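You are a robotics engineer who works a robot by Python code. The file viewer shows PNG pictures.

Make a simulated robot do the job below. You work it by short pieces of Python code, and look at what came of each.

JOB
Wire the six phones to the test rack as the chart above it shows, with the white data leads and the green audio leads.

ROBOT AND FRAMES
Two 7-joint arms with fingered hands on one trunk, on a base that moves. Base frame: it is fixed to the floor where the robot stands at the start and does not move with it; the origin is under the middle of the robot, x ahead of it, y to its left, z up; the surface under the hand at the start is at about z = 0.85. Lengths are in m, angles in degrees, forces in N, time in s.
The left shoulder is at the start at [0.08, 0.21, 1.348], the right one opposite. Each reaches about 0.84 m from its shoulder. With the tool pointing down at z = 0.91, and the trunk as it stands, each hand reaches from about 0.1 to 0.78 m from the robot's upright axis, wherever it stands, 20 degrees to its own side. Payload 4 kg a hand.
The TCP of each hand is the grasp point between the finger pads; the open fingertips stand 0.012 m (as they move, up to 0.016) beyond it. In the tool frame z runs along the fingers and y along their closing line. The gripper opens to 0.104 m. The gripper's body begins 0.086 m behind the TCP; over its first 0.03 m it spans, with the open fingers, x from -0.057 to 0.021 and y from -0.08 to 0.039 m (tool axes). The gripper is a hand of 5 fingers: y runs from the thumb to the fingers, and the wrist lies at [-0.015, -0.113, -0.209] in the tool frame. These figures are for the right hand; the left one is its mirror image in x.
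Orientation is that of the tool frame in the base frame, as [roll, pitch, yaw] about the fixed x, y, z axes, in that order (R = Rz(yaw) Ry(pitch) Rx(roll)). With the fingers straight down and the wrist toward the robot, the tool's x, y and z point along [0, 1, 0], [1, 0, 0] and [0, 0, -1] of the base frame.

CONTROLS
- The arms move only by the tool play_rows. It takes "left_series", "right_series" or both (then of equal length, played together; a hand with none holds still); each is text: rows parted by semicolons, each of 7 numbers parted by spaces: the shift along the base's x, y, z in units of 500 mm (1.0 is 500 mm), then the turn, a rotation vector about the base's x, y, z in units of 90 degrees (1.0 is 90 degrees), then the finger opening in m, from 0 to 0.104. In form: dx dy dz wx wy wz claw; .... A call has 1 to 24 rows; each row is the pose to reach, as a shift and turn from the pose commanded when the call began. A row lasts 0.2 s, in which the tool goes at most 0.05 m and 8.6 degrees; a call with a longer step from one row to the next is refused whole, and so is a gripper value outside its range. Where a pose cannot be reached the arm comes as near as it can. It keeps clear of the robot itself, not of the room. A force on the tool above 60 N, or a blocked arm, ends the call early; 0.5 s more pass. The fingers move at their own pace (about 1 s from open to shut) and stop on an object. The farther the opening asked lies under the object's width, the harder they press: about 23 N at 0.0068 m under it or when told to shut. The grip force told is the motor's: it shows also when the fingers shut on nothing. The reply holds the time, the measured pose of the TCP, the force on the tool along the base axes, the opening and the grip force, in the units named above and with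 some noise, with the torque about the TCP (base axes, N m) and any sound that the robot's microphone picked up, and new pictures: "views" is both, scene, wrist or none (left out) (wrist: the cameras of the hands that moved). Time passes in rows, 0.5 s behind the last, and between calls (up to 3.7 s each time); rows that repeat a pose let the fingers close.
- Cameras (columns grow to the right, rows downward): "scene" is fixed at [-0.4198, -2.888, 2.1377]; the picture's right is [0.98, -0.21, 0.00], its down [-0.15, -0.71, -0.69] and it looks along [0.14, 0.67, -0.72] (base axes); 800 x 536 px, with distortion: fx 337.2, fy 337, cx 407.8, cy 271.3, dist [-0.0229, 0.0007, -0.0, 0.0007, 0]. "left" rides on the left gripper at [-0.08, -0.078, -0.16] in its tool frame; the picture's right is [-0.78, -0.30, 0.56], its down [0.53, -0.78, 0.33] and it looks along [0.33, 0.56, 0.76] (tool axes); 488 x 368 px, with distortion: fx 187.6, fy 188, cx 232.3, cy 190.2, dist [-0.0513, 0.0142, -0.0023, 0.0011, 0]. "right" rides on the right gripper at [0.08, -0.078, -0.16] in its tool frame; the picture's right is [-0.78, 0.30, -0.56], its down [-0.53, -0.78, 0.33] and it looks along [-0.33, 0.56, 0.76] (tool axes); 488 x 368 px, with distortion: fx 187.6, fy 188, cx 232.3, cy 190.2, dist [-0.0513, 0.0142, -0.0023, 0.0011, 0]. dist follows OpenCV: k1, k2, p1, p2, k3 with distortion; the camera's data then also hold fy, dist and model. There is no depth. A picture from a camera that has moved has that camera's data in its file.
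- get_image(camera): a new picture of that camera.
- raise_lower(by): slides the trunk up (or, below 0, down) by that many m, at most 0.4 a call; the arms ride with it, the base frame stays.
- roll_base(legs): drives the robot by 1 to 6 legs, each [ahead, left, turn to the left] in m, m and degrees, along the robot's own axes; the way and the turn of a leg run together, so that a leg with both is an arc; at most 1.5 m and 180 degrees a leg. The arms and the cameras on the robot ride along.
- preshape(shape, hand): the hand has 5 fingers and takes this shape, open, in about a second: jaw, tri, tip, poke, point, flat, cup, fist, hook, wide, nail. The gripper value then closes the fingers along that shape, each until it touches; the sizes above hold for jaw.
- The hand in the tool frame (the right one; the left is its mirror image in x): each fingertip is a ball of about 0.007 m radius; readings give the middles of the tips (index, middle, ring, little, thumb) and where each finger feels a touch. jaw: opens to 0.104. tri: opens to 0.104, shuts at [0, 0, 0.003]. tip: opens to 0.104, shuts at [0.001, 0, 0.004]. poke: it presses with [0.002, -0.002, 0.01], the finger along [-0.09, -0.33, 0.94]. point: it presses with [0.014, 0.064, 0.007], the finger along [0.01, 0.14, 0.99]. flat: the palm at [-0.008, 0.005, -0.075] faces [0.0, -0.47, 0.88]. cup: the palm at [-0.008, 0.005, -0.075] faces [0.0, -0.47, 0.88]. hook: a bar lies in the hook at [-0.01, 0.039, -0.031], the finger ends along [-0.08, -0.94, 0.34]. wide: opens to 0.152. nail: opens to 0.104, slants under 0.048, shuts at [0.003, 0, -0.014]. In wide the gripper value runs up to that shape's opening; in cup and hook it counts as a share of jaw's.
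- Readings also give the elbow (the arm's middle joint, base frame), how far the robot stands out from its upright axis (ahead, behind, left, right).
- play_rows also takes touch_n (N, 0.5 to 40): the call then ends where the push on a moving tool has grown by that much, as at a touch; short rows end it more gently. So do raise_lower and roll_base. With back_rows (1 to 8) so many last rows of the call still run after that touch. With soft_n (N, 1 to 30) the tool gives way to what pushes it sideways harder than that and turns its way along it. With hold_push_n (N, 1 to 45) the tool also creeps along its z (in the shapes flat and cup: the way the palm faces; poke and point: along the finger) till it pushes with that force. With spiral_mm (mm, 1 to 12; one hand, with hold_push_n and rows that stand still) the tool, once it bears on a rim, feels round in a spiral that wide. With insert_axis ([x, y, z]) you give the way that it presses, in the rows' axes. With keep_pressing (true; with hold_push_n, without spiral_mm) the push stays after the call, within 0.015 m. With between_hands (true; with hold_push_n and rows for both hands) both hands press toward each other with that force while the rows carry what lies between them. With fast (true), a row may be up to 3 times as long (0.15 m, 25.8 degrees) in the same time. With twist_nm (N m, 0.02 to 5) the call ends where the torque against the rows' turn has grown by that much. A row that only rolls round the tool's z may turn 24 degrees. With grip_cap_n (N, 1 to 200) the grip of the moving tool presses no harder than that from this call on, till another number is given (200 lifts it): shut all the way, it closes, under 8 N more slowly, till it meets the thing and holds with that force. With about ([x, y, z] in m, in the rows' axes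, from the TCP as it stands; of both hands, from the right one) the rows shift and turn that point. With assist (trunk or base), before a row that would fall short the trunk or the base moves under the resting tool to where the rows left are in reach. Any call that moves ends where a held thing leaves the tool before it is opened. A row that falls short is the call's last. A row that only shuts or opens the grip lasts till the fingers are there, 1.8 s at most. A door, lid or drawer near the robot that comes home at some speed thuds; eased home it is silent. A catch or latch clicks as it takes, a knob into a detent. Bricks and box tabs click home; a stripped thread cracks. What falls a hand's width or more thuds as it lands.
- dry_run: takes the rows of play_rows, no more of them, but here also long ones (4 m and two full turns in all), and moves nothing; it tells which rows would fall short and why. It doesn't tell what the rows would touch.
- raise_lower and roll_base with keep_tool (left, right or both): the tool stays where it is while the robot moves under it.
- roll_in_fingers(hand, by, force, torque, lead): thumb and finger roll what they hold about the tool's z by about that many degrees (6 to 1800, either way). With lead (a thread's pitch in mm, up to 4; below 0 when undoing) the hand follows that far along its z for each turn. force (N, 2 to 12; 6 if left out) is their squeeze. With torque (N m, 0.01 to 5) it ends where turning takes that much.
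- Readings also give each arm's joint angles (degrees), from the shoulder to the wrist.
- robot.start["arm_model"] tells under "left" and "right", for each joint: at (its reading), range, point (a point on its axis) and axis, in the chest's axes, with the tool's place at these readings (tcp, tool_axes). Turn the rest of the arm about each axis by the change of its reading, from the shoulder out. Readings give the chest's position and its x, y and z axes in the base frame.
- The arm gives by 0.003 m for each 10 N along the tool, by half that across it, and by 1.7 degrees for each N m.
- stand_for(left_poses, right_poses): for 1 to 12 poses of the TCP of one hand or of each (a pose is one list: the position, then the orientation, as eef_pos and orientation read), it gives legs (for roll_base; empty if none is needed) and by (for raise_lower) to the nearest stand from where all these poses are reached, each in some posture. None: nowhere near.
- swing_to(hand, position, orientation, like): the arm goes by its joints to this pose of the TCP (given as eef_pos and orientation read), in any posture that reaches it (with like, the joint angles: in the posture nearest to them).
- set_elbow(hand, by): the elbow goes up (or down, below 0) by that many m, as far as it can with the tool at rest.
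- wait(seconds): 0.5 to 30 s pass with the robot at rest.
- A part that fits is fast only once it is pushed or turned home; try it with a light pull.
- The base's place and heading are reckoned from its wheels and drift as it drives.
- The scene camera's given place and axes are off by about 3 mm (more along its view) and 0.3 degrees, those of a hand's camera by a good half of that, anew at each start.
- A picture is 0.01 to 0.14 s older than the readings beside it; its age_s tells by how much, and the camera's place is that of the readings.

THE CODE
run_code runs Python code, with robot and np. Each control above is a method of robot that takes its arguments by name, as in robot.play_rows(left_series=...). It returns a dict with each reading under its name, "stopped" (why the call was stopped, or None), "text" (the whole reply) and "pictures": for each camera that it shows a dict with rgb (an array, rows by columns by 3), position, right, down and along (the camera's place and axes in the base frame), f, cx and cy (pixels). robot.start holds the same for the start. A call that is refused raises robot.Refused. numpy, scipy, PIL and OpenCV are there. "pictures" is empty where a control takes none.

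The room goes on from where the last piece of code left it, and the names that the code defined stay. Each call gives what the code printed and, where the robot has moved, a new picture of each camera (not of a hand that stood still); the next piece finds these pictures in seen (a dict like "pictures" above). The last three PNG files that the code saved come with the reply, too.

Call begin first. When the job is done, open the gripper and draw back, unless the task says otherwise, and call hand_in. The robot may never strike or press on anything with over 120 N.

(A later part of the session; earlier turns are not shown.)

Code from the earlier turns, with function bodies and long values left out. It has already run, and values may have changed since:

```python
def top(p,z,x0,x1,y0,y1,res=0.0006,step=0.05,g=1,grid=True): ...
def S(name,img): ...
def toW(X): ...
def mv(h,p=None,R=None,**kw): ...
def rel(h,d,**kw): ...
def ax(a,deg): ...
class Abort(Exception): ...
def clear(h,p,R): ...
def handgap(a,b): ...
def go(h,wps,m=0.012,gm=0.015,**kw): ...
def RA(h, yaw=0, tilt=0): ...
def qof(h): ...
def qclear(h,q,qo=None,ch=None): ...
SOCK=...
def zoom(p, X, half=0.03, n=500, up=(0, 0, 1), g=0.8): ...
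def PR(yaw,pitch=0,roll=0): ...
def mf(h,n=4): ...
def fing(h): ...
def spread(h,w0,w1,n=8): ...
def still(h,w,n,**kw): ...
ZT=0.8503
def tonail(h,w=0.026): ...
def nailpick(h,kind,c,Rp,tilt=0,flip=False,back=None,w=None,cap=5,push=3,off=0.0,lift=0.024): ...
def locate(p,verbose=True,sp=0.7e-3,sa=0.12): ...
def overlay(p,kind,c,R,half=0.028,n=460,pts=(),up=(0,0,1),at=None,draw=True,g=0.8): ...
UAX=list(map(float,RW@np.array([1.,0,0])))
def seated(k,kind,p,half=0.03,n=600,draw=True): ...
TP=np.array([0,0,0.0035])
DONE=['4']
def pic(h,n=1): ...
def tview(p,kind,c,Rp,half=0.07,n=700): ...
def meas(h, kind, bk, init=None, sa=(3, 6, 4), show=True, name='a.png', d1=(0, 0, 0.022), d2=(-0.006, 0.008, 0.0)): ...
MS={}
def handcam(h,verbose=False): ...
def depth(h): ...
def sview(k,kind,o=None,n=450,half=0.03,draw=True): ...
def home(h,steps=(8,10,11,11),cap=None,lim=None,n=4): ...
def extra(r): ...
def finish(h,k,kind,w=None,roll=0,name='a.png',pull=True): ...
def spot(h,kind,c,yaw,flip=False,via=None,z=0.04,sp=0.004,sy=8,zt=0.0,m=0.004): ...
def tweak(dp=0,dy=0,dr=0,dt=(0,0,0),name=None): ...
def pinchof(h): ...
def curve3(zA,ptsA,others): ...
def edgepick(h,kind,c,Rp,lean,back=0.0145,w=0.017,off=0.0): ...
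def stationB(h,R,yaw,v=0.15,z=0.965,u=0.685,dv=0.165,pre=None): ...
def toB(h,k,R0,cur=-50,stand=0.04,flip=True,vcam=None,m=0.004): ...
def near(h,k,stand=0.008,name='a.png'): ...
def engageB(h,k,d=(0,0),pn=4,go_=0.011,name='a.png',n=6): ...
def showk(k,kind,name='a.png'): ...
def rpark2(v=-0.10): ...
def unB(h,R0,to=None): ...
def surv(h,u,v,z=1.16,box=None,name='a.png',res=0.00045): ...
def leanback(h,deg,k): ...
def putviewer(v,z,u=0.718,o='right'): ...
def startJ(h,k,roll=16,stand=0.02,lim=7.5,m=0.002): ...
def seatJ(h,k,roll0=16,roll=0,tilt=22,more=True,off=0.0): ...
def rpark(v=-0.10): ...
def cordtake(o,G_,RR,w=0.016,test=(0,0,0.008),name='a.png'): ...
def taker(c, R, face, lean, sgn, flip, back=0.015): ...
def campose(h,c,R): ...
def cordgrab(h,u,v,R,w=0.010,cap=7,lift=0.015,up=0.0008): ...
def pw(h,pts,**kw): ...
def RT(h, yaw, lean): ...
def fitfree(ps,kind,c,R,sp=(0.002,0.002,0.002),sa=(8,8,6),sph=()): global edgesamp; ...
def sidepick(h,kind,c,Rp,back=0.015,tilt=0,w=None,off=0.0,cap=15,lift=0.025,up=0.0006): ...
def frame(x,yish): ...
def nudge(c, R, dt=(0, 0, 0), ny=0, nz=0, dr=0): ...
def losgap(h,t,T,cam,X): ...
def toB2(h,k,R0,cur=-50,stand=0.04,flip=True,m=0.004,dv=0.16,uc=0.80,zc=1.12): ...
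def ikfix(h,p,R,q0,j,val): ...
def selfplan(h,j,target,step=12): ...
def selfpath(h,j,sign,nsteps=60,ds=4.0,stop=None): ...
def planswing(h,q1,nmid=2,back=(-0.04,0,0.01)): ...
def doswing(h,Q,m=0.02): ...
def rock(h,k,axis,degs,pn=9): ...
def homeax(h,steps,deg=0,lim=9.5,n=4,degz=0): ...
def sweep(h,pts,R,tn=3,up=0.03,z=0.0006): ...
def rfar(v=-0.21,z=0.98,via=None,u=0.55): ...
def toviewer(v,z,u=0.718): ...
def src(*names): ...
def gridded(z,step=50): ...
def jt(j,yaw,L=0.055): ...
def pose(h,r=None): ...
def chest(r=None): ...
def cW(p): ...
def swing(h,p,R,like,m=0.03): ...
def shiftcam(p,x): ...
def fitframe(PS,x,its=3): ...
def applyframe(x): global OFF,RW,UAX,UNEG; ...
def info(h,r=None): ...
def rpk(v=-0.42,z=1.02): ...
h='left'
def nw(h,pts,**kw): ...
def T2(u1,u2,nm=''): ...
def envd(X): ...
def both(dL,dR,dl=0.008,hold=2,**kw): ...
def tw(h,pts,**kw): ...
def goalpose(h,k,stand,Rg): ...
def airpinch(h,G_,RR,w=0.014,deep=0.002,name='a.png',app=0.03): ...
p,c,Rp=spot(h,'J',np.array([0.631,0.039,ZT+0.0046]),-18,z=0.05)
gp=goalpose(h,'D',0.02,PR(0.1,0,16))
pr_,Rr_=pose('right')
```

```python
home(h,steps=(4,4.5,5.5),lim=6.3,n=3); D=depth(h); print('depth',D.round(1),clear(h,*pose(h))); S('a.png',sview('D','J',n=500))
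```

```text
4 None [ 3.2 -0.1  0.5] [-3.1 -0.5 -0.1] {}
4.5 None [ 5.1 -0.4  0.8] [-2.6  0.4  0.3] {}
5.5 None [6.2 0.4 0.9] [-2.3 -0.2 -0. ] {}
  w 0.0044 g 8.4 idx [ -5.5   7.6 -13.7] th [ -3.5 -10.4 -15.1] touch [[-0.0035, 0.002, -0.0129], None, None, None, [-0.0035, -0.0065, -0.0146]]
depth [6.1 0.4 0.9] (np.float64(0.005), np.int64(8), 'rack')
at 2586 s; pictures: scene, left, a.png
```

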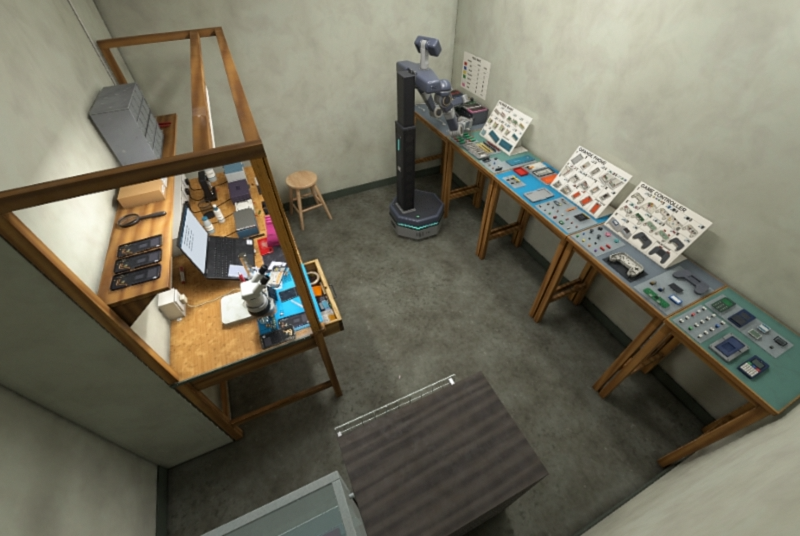

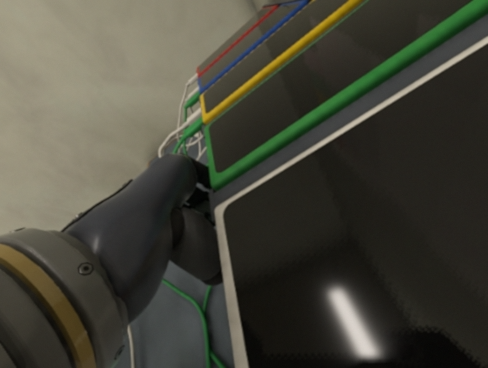

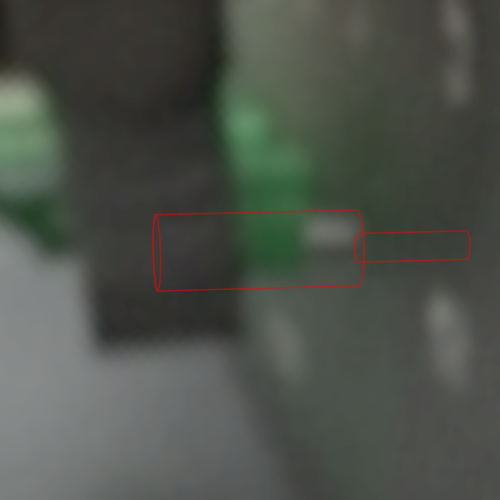

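```python
ok=seatJ(h,'D',roll0=16,roll=0,tilt=22,more=False); print(ok)
```

```text
F [-1.17  0.33  0.11]
  w 0.0156 g 0.0 idx [ -3.1  14.8 -14.7] th [ -3.5 -15.5 -15.5] touch None
hand error [1.4 0.9 0.3]
  w 0.0013 g 4.6 idx [-2.1  8.9  5.3] th [  0.1 -10.2   3.1] touch [[-0.0008, 0.004, 0.0047], None, None, None, [-0.0009, -0.0045, 0.0039]]
  w 0.0 g 22.9 idx [-1.   7.8  4.4] th [ 0.2 -8.9  2.8] touch [[-0.0012, 0.0052, 0.0041], None, None, None, [-0.0005, -0.0038, 0.0033]]
7 None [0.7 1.3 1.6] [-3.8  0.2  0.2] {}
11 None [ 3.1  0.3 -0.4] [-8.8  0.1  0.4] {}
13 None [3.2 1.  0.5] [-10.9  -0.1   0.6] {}
14 None [3.6 0.7 0.2] [-13.3  -0.3   1. ] {}
15 None [ 3.4  0.1 -1.3] [-14.6  -1.    0.6] {}
16 None [ 8.7 -0.6 -6.7] [-12.7  -1.4  -0.7] {}
17 None [10.2 -0.5 -7.5] [-12.6  -2.6  -4.2] {}
  w 0.0 g 23.3 idx [-1.5  4.4  3.3] th [-1.4 -5.7  1.8] touch [[-0.0034, 0.0041, -0.0028], None, None, None, [-0.0019, -0.0046, -0.004]]
False
at 2612 s; pictures: scene, left, a.png
```

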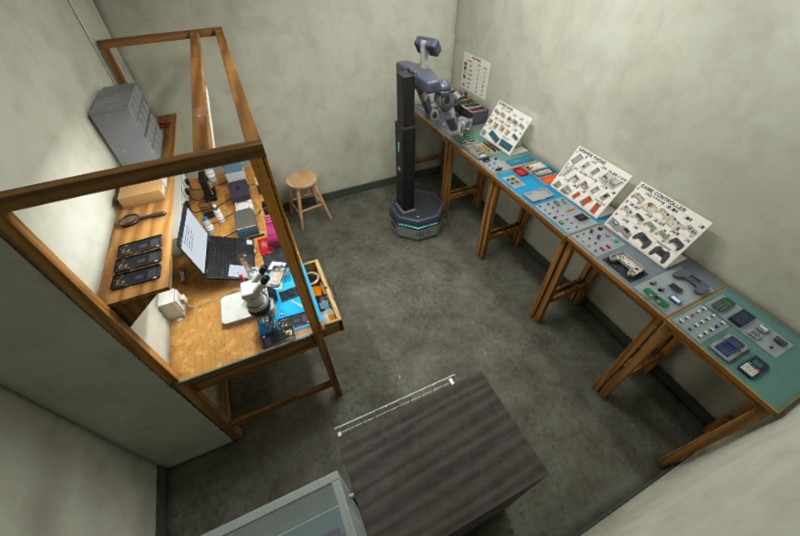

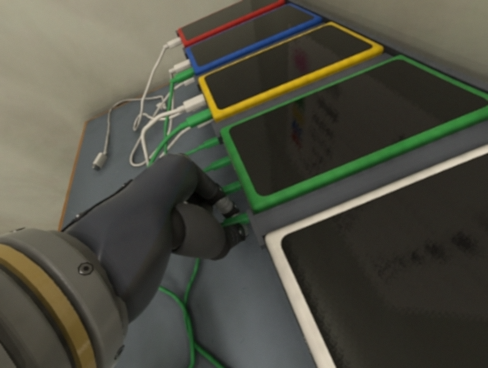

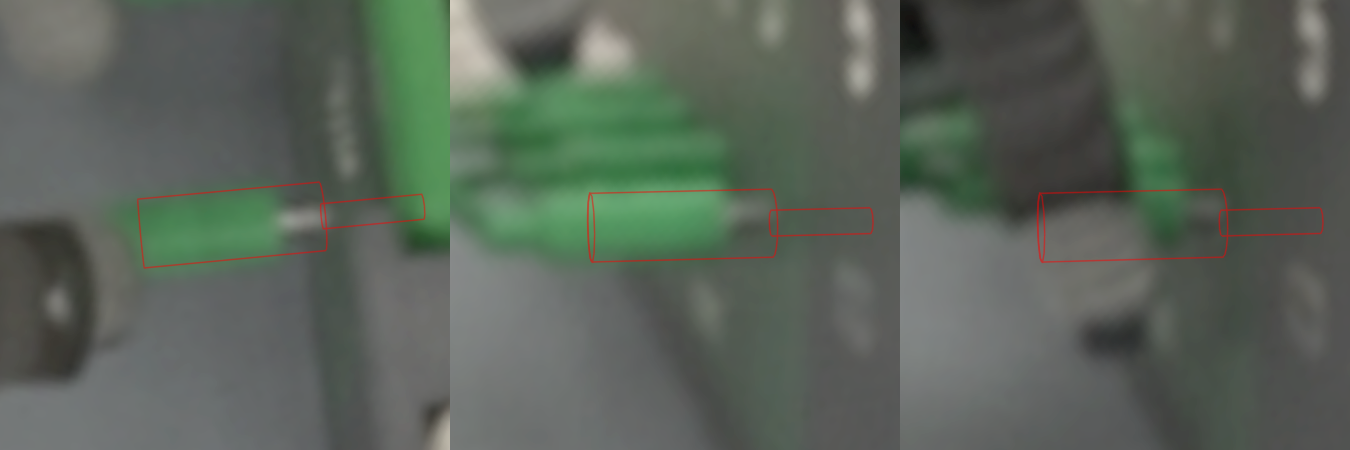

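```python
rel(h,[-0.0035,0,0.001],dl=0.001,hold=2); print(mf(h,3)); still(h,0.016,3); fing(h); rel(h,[-0.012,0,0.035],dl=0.006,hold=2)
a=locate(pic(h,3)); pr_,Rr_=pose('right'); b=locate(pic('right',4))
S('a.png',np.hstack([seated('D','J',a,0.025,600),seated('D','J',b,0.025,600)]))
```

```text
[-8.29 -1.82 -6.12]
  w 0.0171 g 0.0 idx [-0.1 15.5  3.9] th [ -0.1 -15.7   3.1] touch None
locate left 0 61 shift [ 0.4   0.2  -0.06] rot [ 0.02  0.02 -0.  ] med 0.17
locate right 4 0 shift [0.58 0.74 0.08] rot [-0.07  0.03  0.06] med 0.59
at 2618 s; pictures: scene, left, a.png
```

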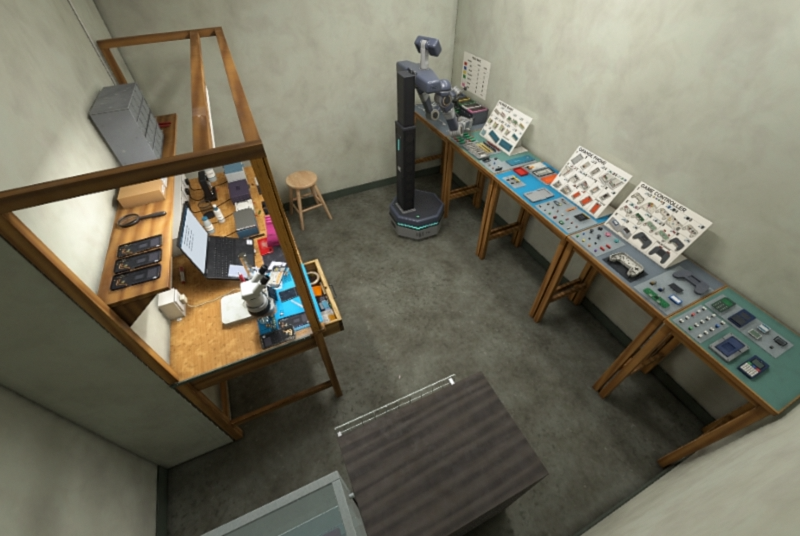

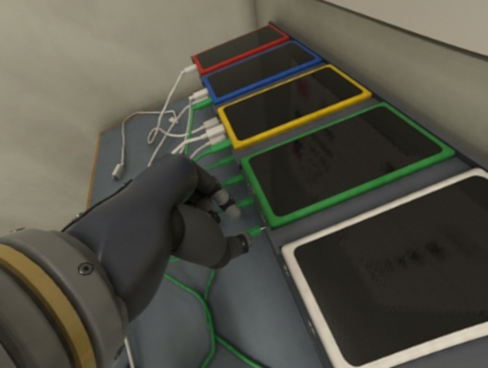

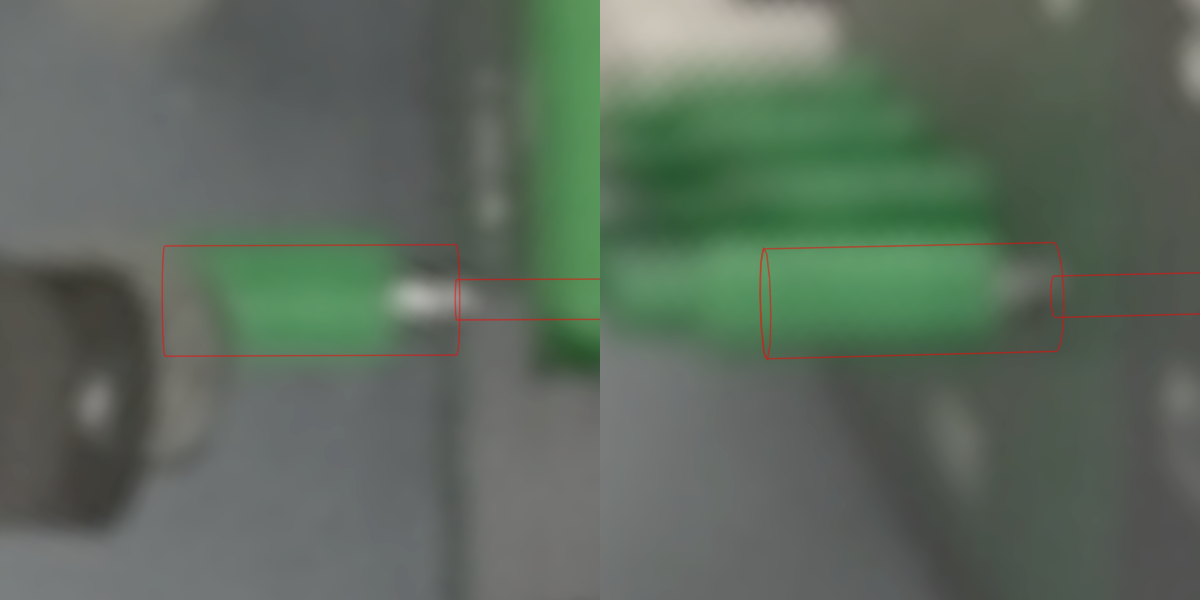

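```python
def backseat(h,k,kind,gap,bk,tilt=22,roll=0,w=0.013,cap=23,steps=(7,11,14,16,18,20,22),off=(0,0),lat=3.0):
    R=ax([1,0,0],roll)@RA(h,0,tilt); up=ax([1,0,0],roll)@np.array([0,0,1.])
    Pp=SOCK[k]+[-gap-bk,off[0],off[1]]; t=Pp-R@TP
    go(h,[(t+up*0.022+[-0.004,0,0],R)],m=0.002,gm=0.0,dl=0.012,hold=2,w=w)
    r=mv(h,t,R,dl=0.003,hold=2,touch_n=3,ok=True)
    if r['stopped']: raise Abort('touched on the way down')
    for i in range(2):
        a,t1,T1=handcam(h); e=Pp-(t1+T1@TP); print('hand error',(-e*1000).round(1))
        if np.abs(e).max()<0.0006: break
        rel(h,e,dl=0.002,hold=2)
    MS['pre']=(seated(k,kind,a,n=450),sview(k,kind))
    still(h,0.0,2,grip_cap_n=5); fing(h); still(h,0.0,2,grip_cap_n=11); still(h,0.0,2,grip_cap_n=cap); fing(h); print(mf(h,3))
    return pushsafe(h,steps,gap*1000+6,lat)
def pushsafe(h,steps,lim,lat=3.0):
    Q0=pose(h)[0]
    for pn in steps:
        r=still(h,0.0,4,hold_push_n=pn,insert_axis=UAX); d=(pose(h)[0]-Q0)*1000; print(pn,r['stopped'],d.round(1),toW(r[h+'_mean force']).round(1),extra(r))
        if 'snap' in str(extra(r)): fing(h); return True
        if r['stopped'] or d[0]>lim or np.abs(d[1:]).max()>lat: break
    fing(h); return False
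ok=backseat(h,'D','J',0.0052,0.029); print(ok)
S('a.png',np.hstack([MS['pre'][0],MS['pre'][1],sview('D','J'),seated('D','J',locate(pic(h,2),False),n=450)]))
```

```text
hand error [ 1.1 -0.7  1. ]
hand error [ 0.2  0.3 -0.4]
  w 0.0 g 3.1 idx [-1.1  7.   4.1] th [ 0.1 -8.6  3.1] touch [[-0.0044, 0.004, 0.0063], None, None, None, [-0.005, -0.0048, 0.0043]]
  w 0.0 g 9.9 idx [-1.7  3.8  4.2] th [-0.9 -4.6  3.1] touch None
[-1.34 -0.16 -0.04]
7 None [ 1.5  1.3 -0.4] [-4.3 -0.2  0.2] {}
11 None [ 2.   0.1 -1.5] [-8.5 -0.9 -0. ] {}
14 None [ 2.2  0.3 -1.7] [-12.6  -1.2   0.3] {}
16 None [ 2.5  0.4 -2. ] [-14.7  -1.4   0.2] {}
18 None [ 3.1  1.3 -1.5] [-16.7  -1.7   0.1] {}
20 None [ 6.6  0.6 -2.6] [-16.5  -1.9   0.2] {'heard': 'snap'}
  w 0.0 g 23.3 idx [-2.5  2.2  3.2] th [ 1.5 -3.9  2.3] touch [[-0.002, 0.0014, 0.0046], None, None, None, None]
True
at 2632 s; pictures: scene, left, a.png
```

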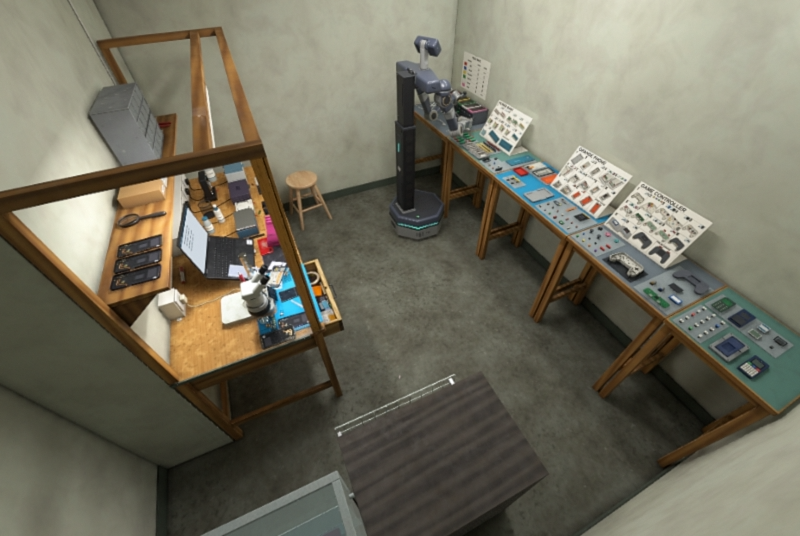

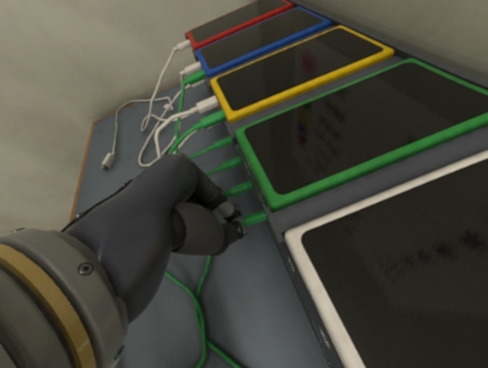

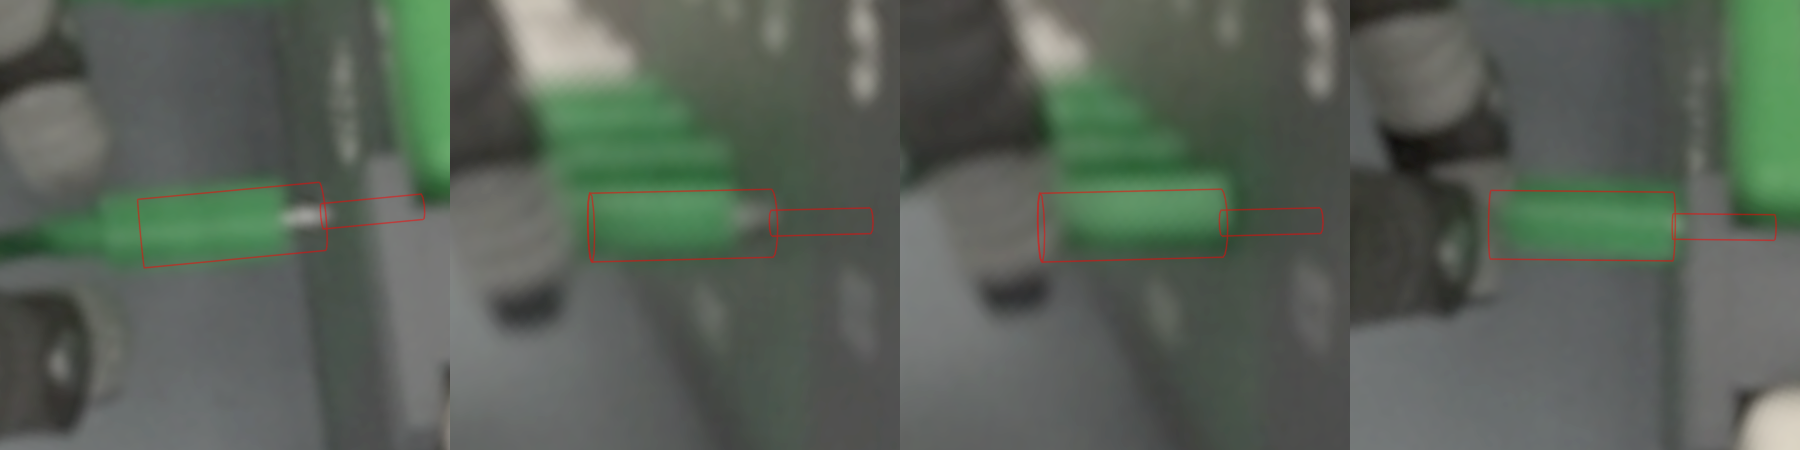

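```python
rel(h,[-0.002,0,0],dl=0.001,hold=1); finish(h,'D','J',w=0.016,pull=False); DONE.append('D'); print(DONE)
go('right',[([0.58,-0.28,1.0],RA('right',105,70)),([0.56,-0.36,0.99],RA('right',95,30))],m=0.004,gm=0.004,chunk=8,hold=1)
go(h,[([0.60,0.06,0.98],RA(h,-60,15))],m=0.004,gm=0.01,chunk=8,hold=2); a=pic(h,2); b=pic('right',2)
S('b.png',np.hstack([top(p_,ZT+0.004,0.44,0.80,-0.28,0.16,0.0005,0.02,g=0.8,grid=False) for p_ in (a,b)]))
```

```text
{}
['4', '3', '1', 'Dblue', 'Dred', 'A', 'B', 'C', 'Ablue', 'Dyellow', 'Ayellow', 'D']
at 2646 s; pictures: scene, right, left, a.png, b.png
```

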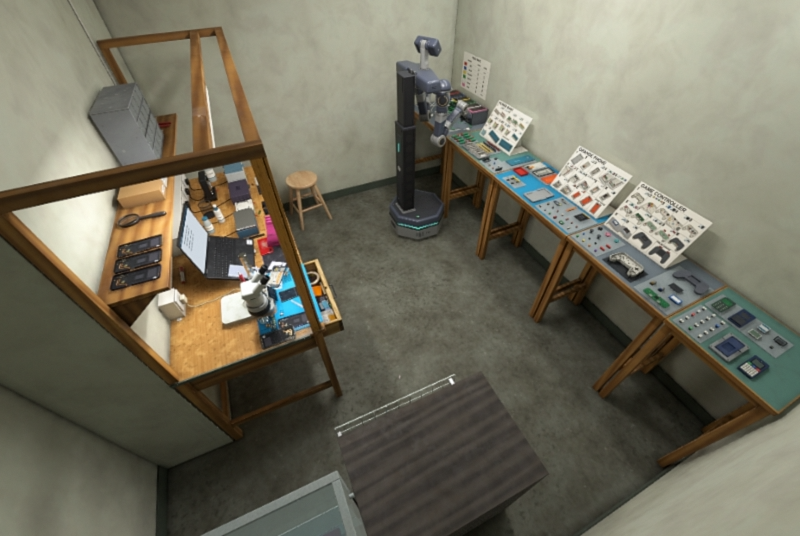

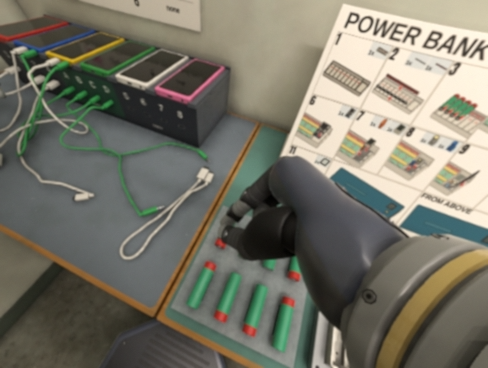

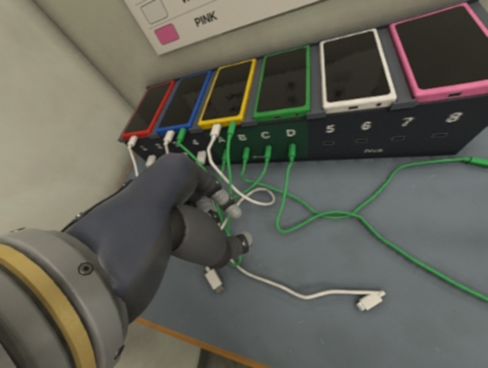

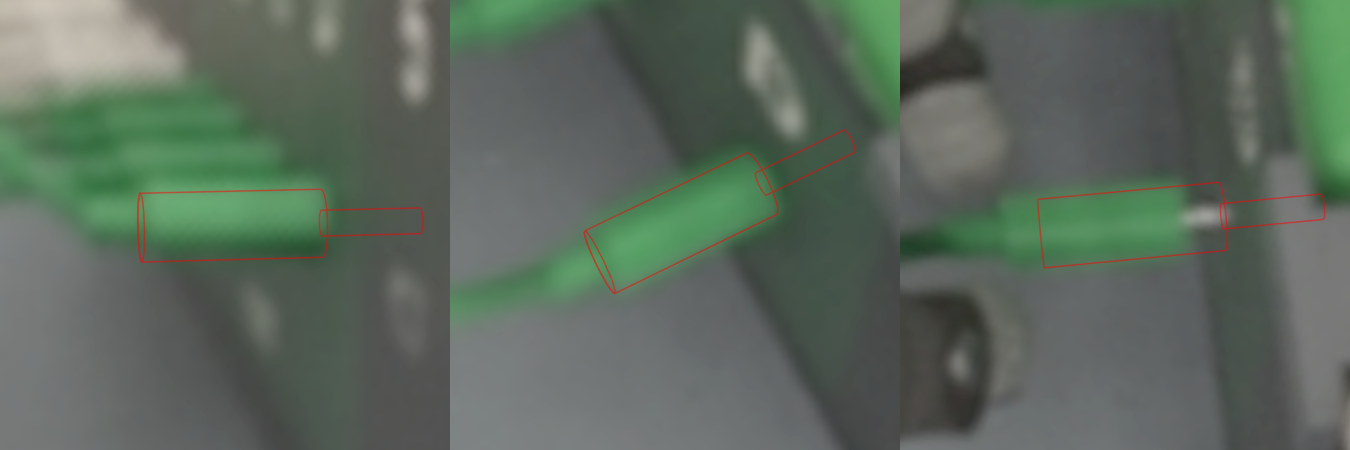

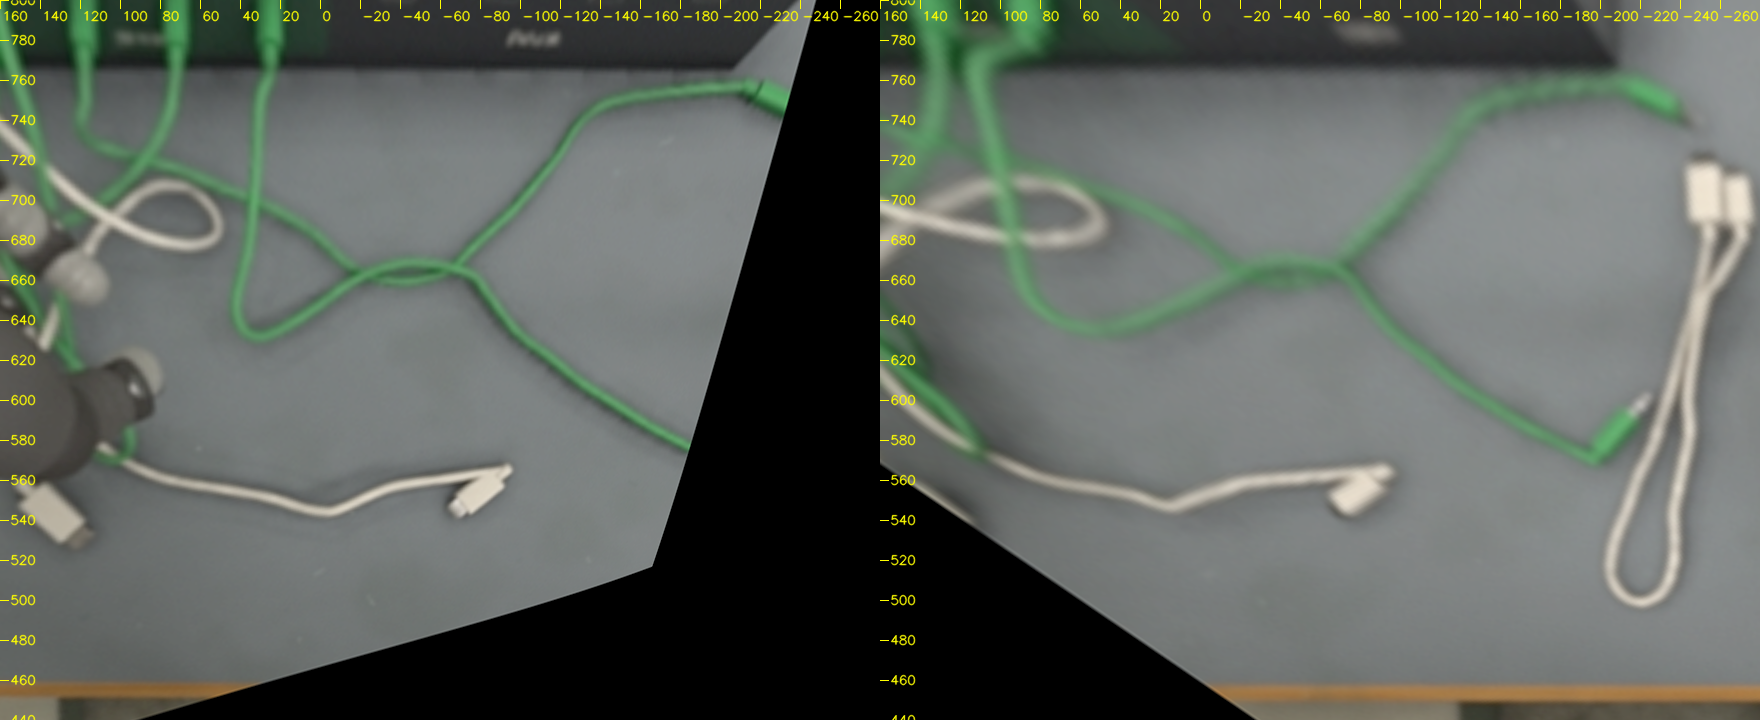

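```python
go('right',[([0.55,-0.22,0.94],RA('right',105,50))],m=0.004,gm=0.01,chunk=8,hold=2); b=locate(pic('right',3)); a=locate(a)
X0=np.array([0.555,-0.04,0.857])
z1=zoom(a,X0,0.07,750,up=(1,0,0)); z2=zoom(b,X0,0.07,750,up=(1,0,0))
S('a.png',np.hstack([gridded(z1),gridded(z2)])); print(a['position'],b['position'])
```

```text
locate right 6 0 shift [-0.08 -0.23 -0.15] rot [0.03 0.03 0.02] med 0.24
locate left 9 40 shift [-0.05  0.93  0.6 ] rot [ 0.06  0.01 -0.07] med 0.22
[ 0.5504 -0.0053  1.1547] [ 0.4942 -0.3074  1.1035]
at 2648 s; pictures: scene, right, a.png
```

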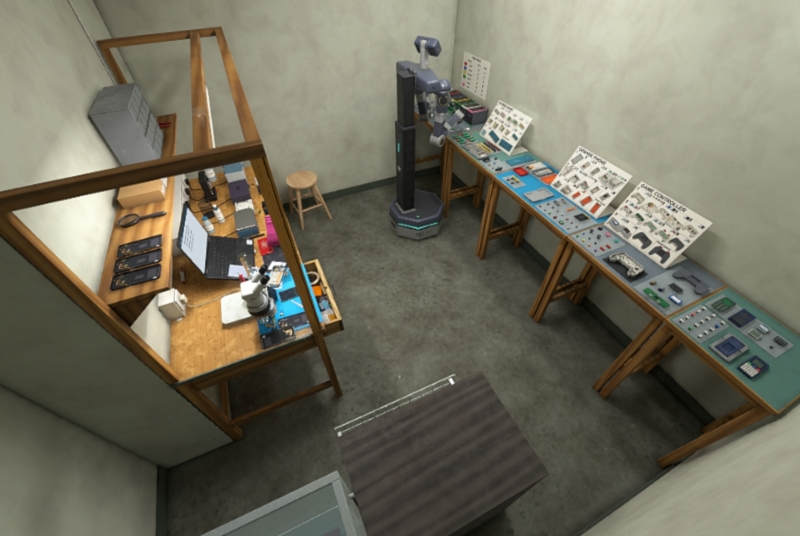

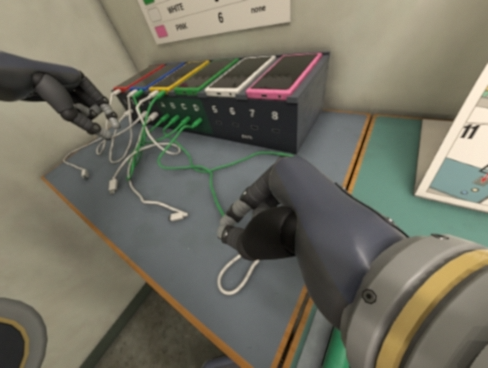

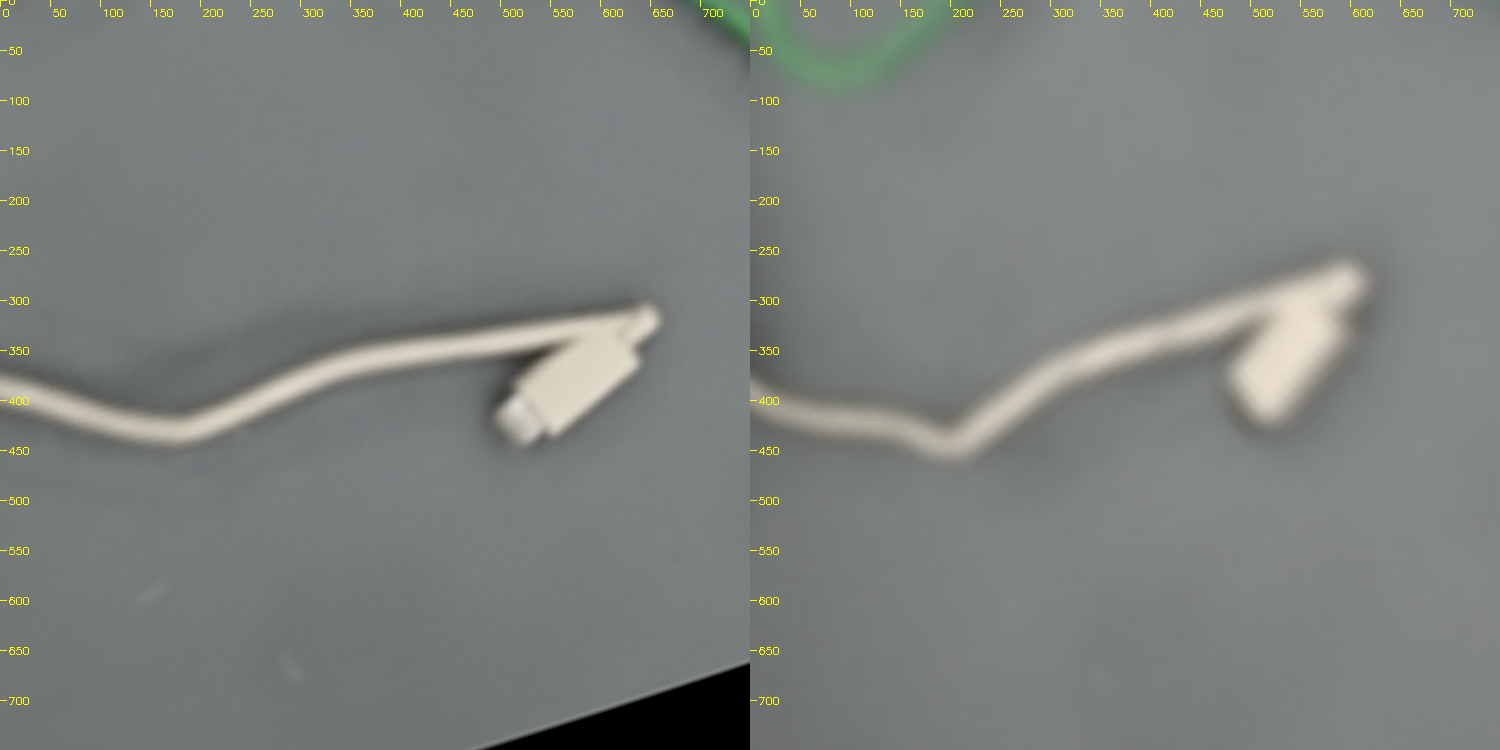

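```python
B1=T2((178,432),(200,447),'bend1'); B2=T2((345,362),(312,372),'bend2'); J0=T2((646,320),(596,283),'joint')
C_=curve3(z1,[(220,420),(280,390),(345,362),(400,352),(460,345)],[(z2,[(200,447),(255,410),(312,372),(370,348),(440,328),(520,303),(596,283)])]); print(np.c_[(C_[:,:2]*1000).round(1),((C_[:,2]-ZT)*1000).round(1),C_[:,3].round(1)])
```

```text
bend1 [544.3  -3.5 869.7] h 19.4 [0.4, 0.4]
bend2 [556.3 -33.3 866.6] h 16.3 [0.9, 0.9]
joint [565.1 -92.6 854.6] h 4.3 [0.6, 0.6]
[[546.8 -11.   18.4   0.5]
 [552.1 -21.8  15.6   0.5]
 [557.3 -33.8  12.1   0.2]
 [559.2 -44.1  11.1   0.2]
 [560.6 -55.7   8.9   0.4]]
at 2648 s; pictures: none, as the robot has not moved
```

```python
go('right',[([0.56,-0.30,0.96],RA('right',100,45))],m=0.004,gm=0.01,chunk=8)
airpinch(h,[0.5575,-0.036,ZT+0.012],RA(h,-82,5),w=0.012,deep=0.0025); info(h)
```

```text
err [-0.4 -0.4  1.2]
  w 0.0001 g 5.3 idx [-1.3  5.9  4.9] th [ 0.4 -6.4  3.8] touch None
tips apart 10.7
left p [ 0.559  -0.0349  0.8725] x [-0.14  0.99 -0.09] z [ 0.02 -0.09 -1.  ] F [-0.1  0.5  0.1] w 0.0001 g 7.3 
   q [-2.8, -12.5, 26.6, 117.1, 18.3, -70.4, -11.8] elb [ 0.174 -0.119  0.978] stop None
at 2658 s; pictures: scene, right, left, a.png
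```

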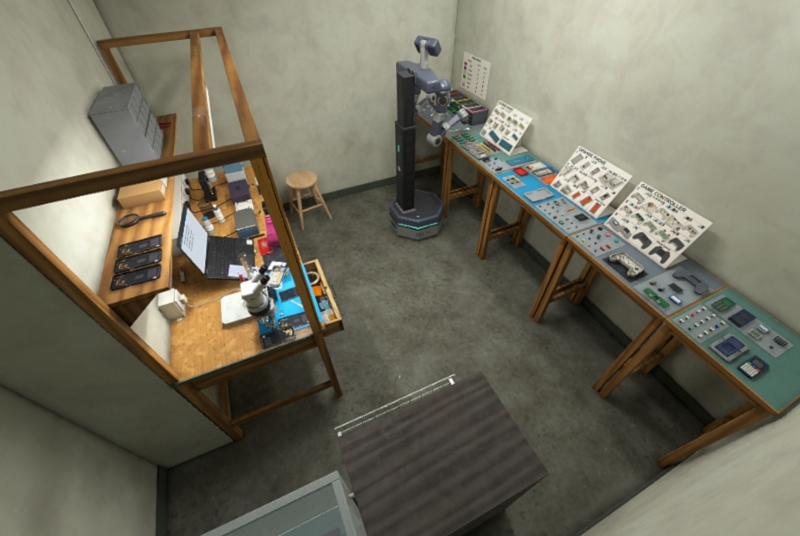

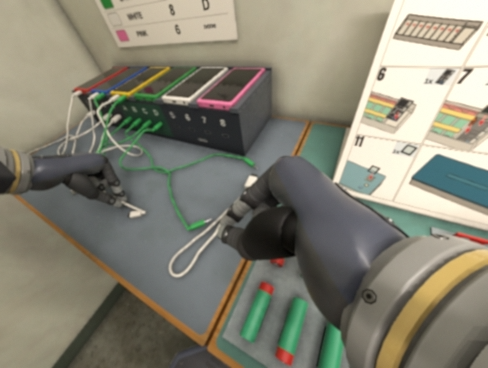

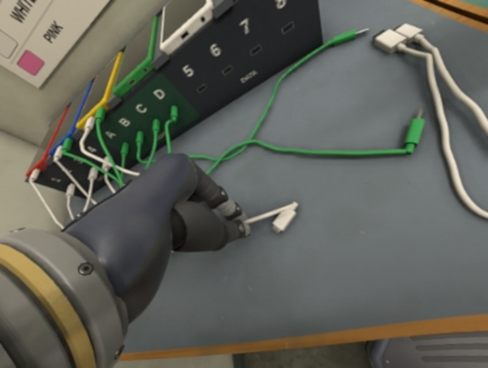

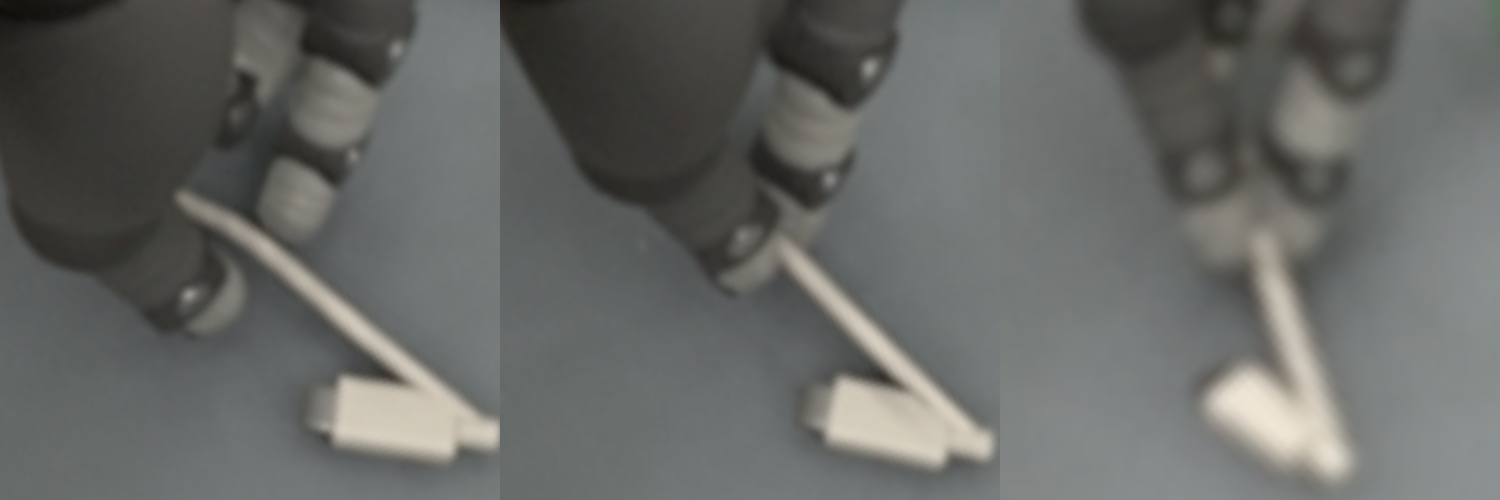

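```python
P0=pinchof(h); j0=np.array([0.565,-0.093]); R_=RA(h,-82,5)
pw(h,[((*(P0[:2]+np.array(j)-j0),0.018),R_) for j in ((0.546,-0.128),)],dl=0.004,hold=2,m=0.003,gm=0.008); a0=pic(h,2)
pw(h,[((*(P0[:2]+np.array(j)-j0),0.018),R_) for j in ((0.559,-0.124),(0.564,-0.11),(0.562,-0.097),(0.556,-0.086))],dl=0.004,hold=2,m=0.003,gm=0.008); fing(h)
a=pic(h,2)
S('a.png',np.hstack([top(p_,ZT+0.004,0.48,0.64,-0.2,0.0,0.0003,0.02,g=0.8,grid=False) for p_ in (a0,a)]))
```

```text
w 0.0001 g 6.8 idx [-3.9  5.   5. ] th [-2.1 -5.5  4.3] touch None
at 2665 s; pictures: scene, left, a.png
```

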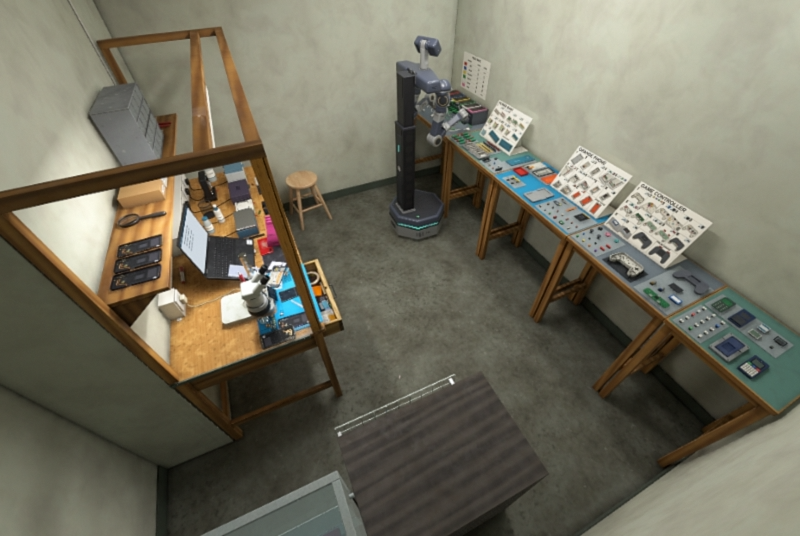

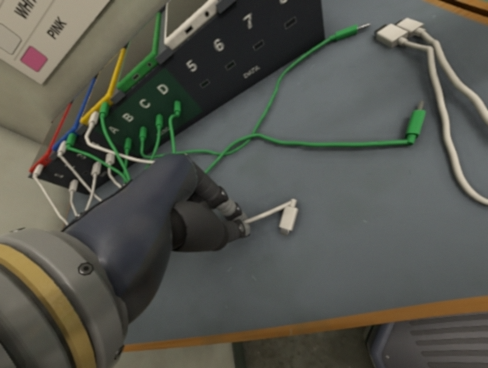

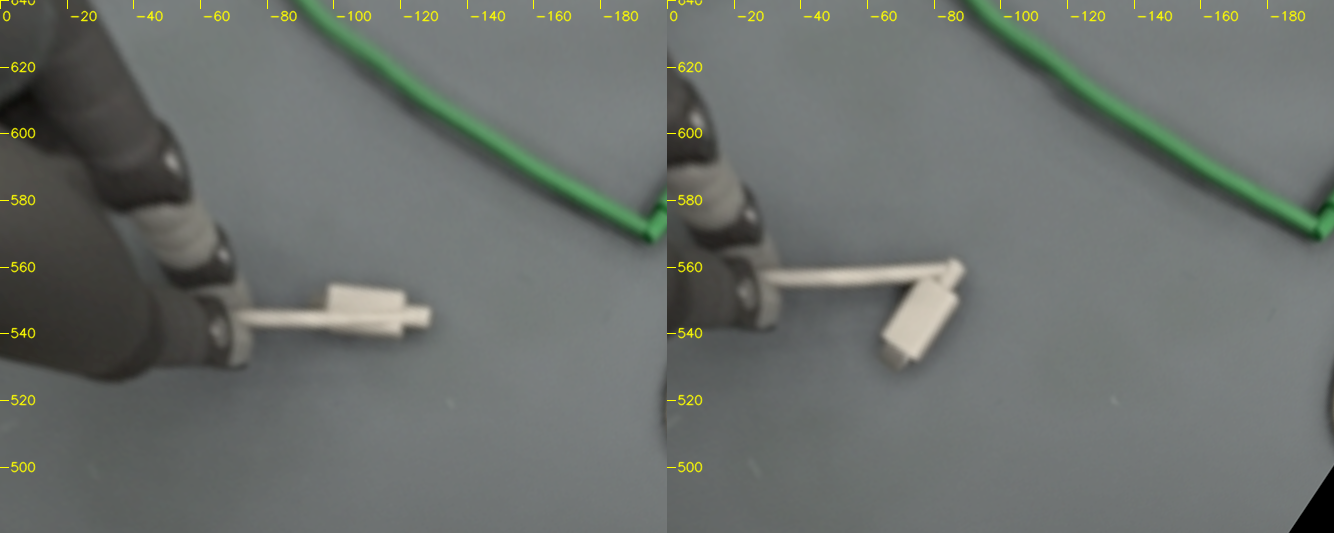

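```python
P0=pinchof(h); j0=np.array([0.559,-0.087])
pw(h,[((*(P0[:2]+np.array(j)-j0),0.018),R_) for j in ((0.556,-0.143),)],dl=0.004,hold=2,m=0.003,gm=0.008); a0=pic(h,2); fing(h)
pw(h,[((*(P0[:2]+np.array(j)-j0),0.018),R_) for j in ((0.571,-0.137),(0.581,-0.118),(0.577,-0.099),(0.565,-0.087))],dl=0.004,hold=2,m=0.003,gm=0.008); fing(h)
a=pic(h,2)
S('a.png',np.hstack([top(p_,ZT+0.004,0.48,0.64,-0.2,0.0,0.0003,0.02,g=0.8,grid=False) for p_ in (a0,a)]))
```

```text
w 0.0001 g 6.8 idx [-3.9  5.   5. ] th [-2.1 -5.5  4.3] touch None
  w 0.0001 g 6.6 idx [-3.9  5.   5. ] th [-2.1 -5.5  4.3] touch None
at 2673 s; pictures: scene, left, a.png
```

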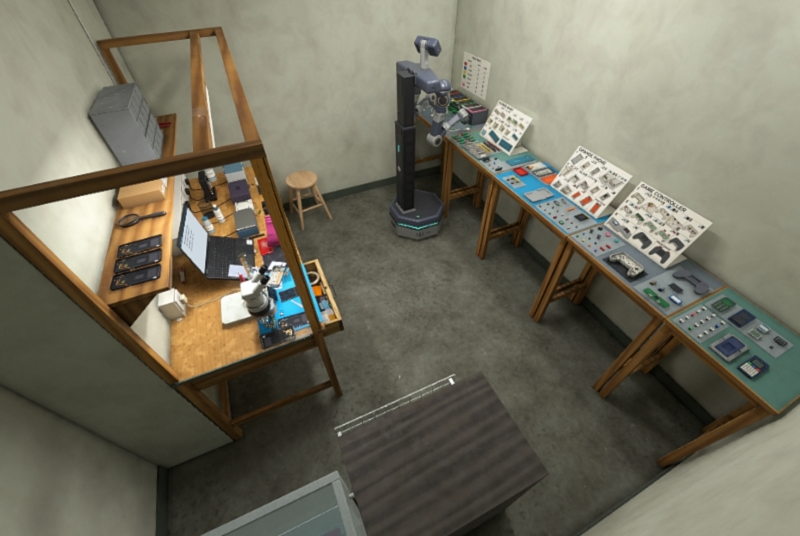

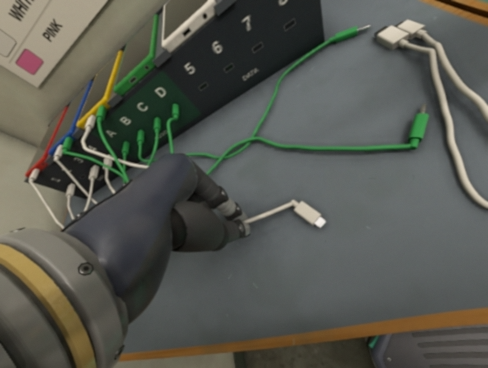

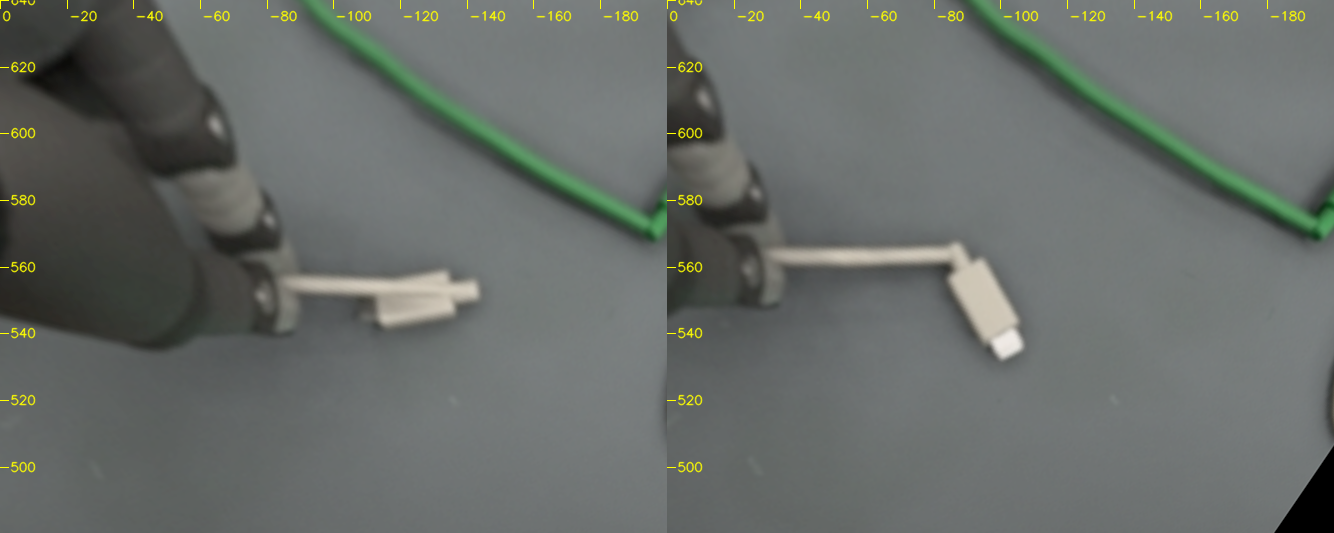

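```python
rel(h,[-0.012,0.002,-0.002],dl=0.003,hold=1); rel(h,[0,0,-0.005],dl=0.002,hold=1); still(h,0.0,1,grip_cap_n=2); spread(h,0.001,0.014,6); rel(h,[0,0,0.04],dl=0.01,hold=2)
a=pic(h,2); S('a.png',top(a,ZT+0.004,0.46,0.66,-0.22,0.04,0.0003,0.02,g=0.8,grid=False))
```

```text
at 2680 s; pictures: scene, left, a.png
```

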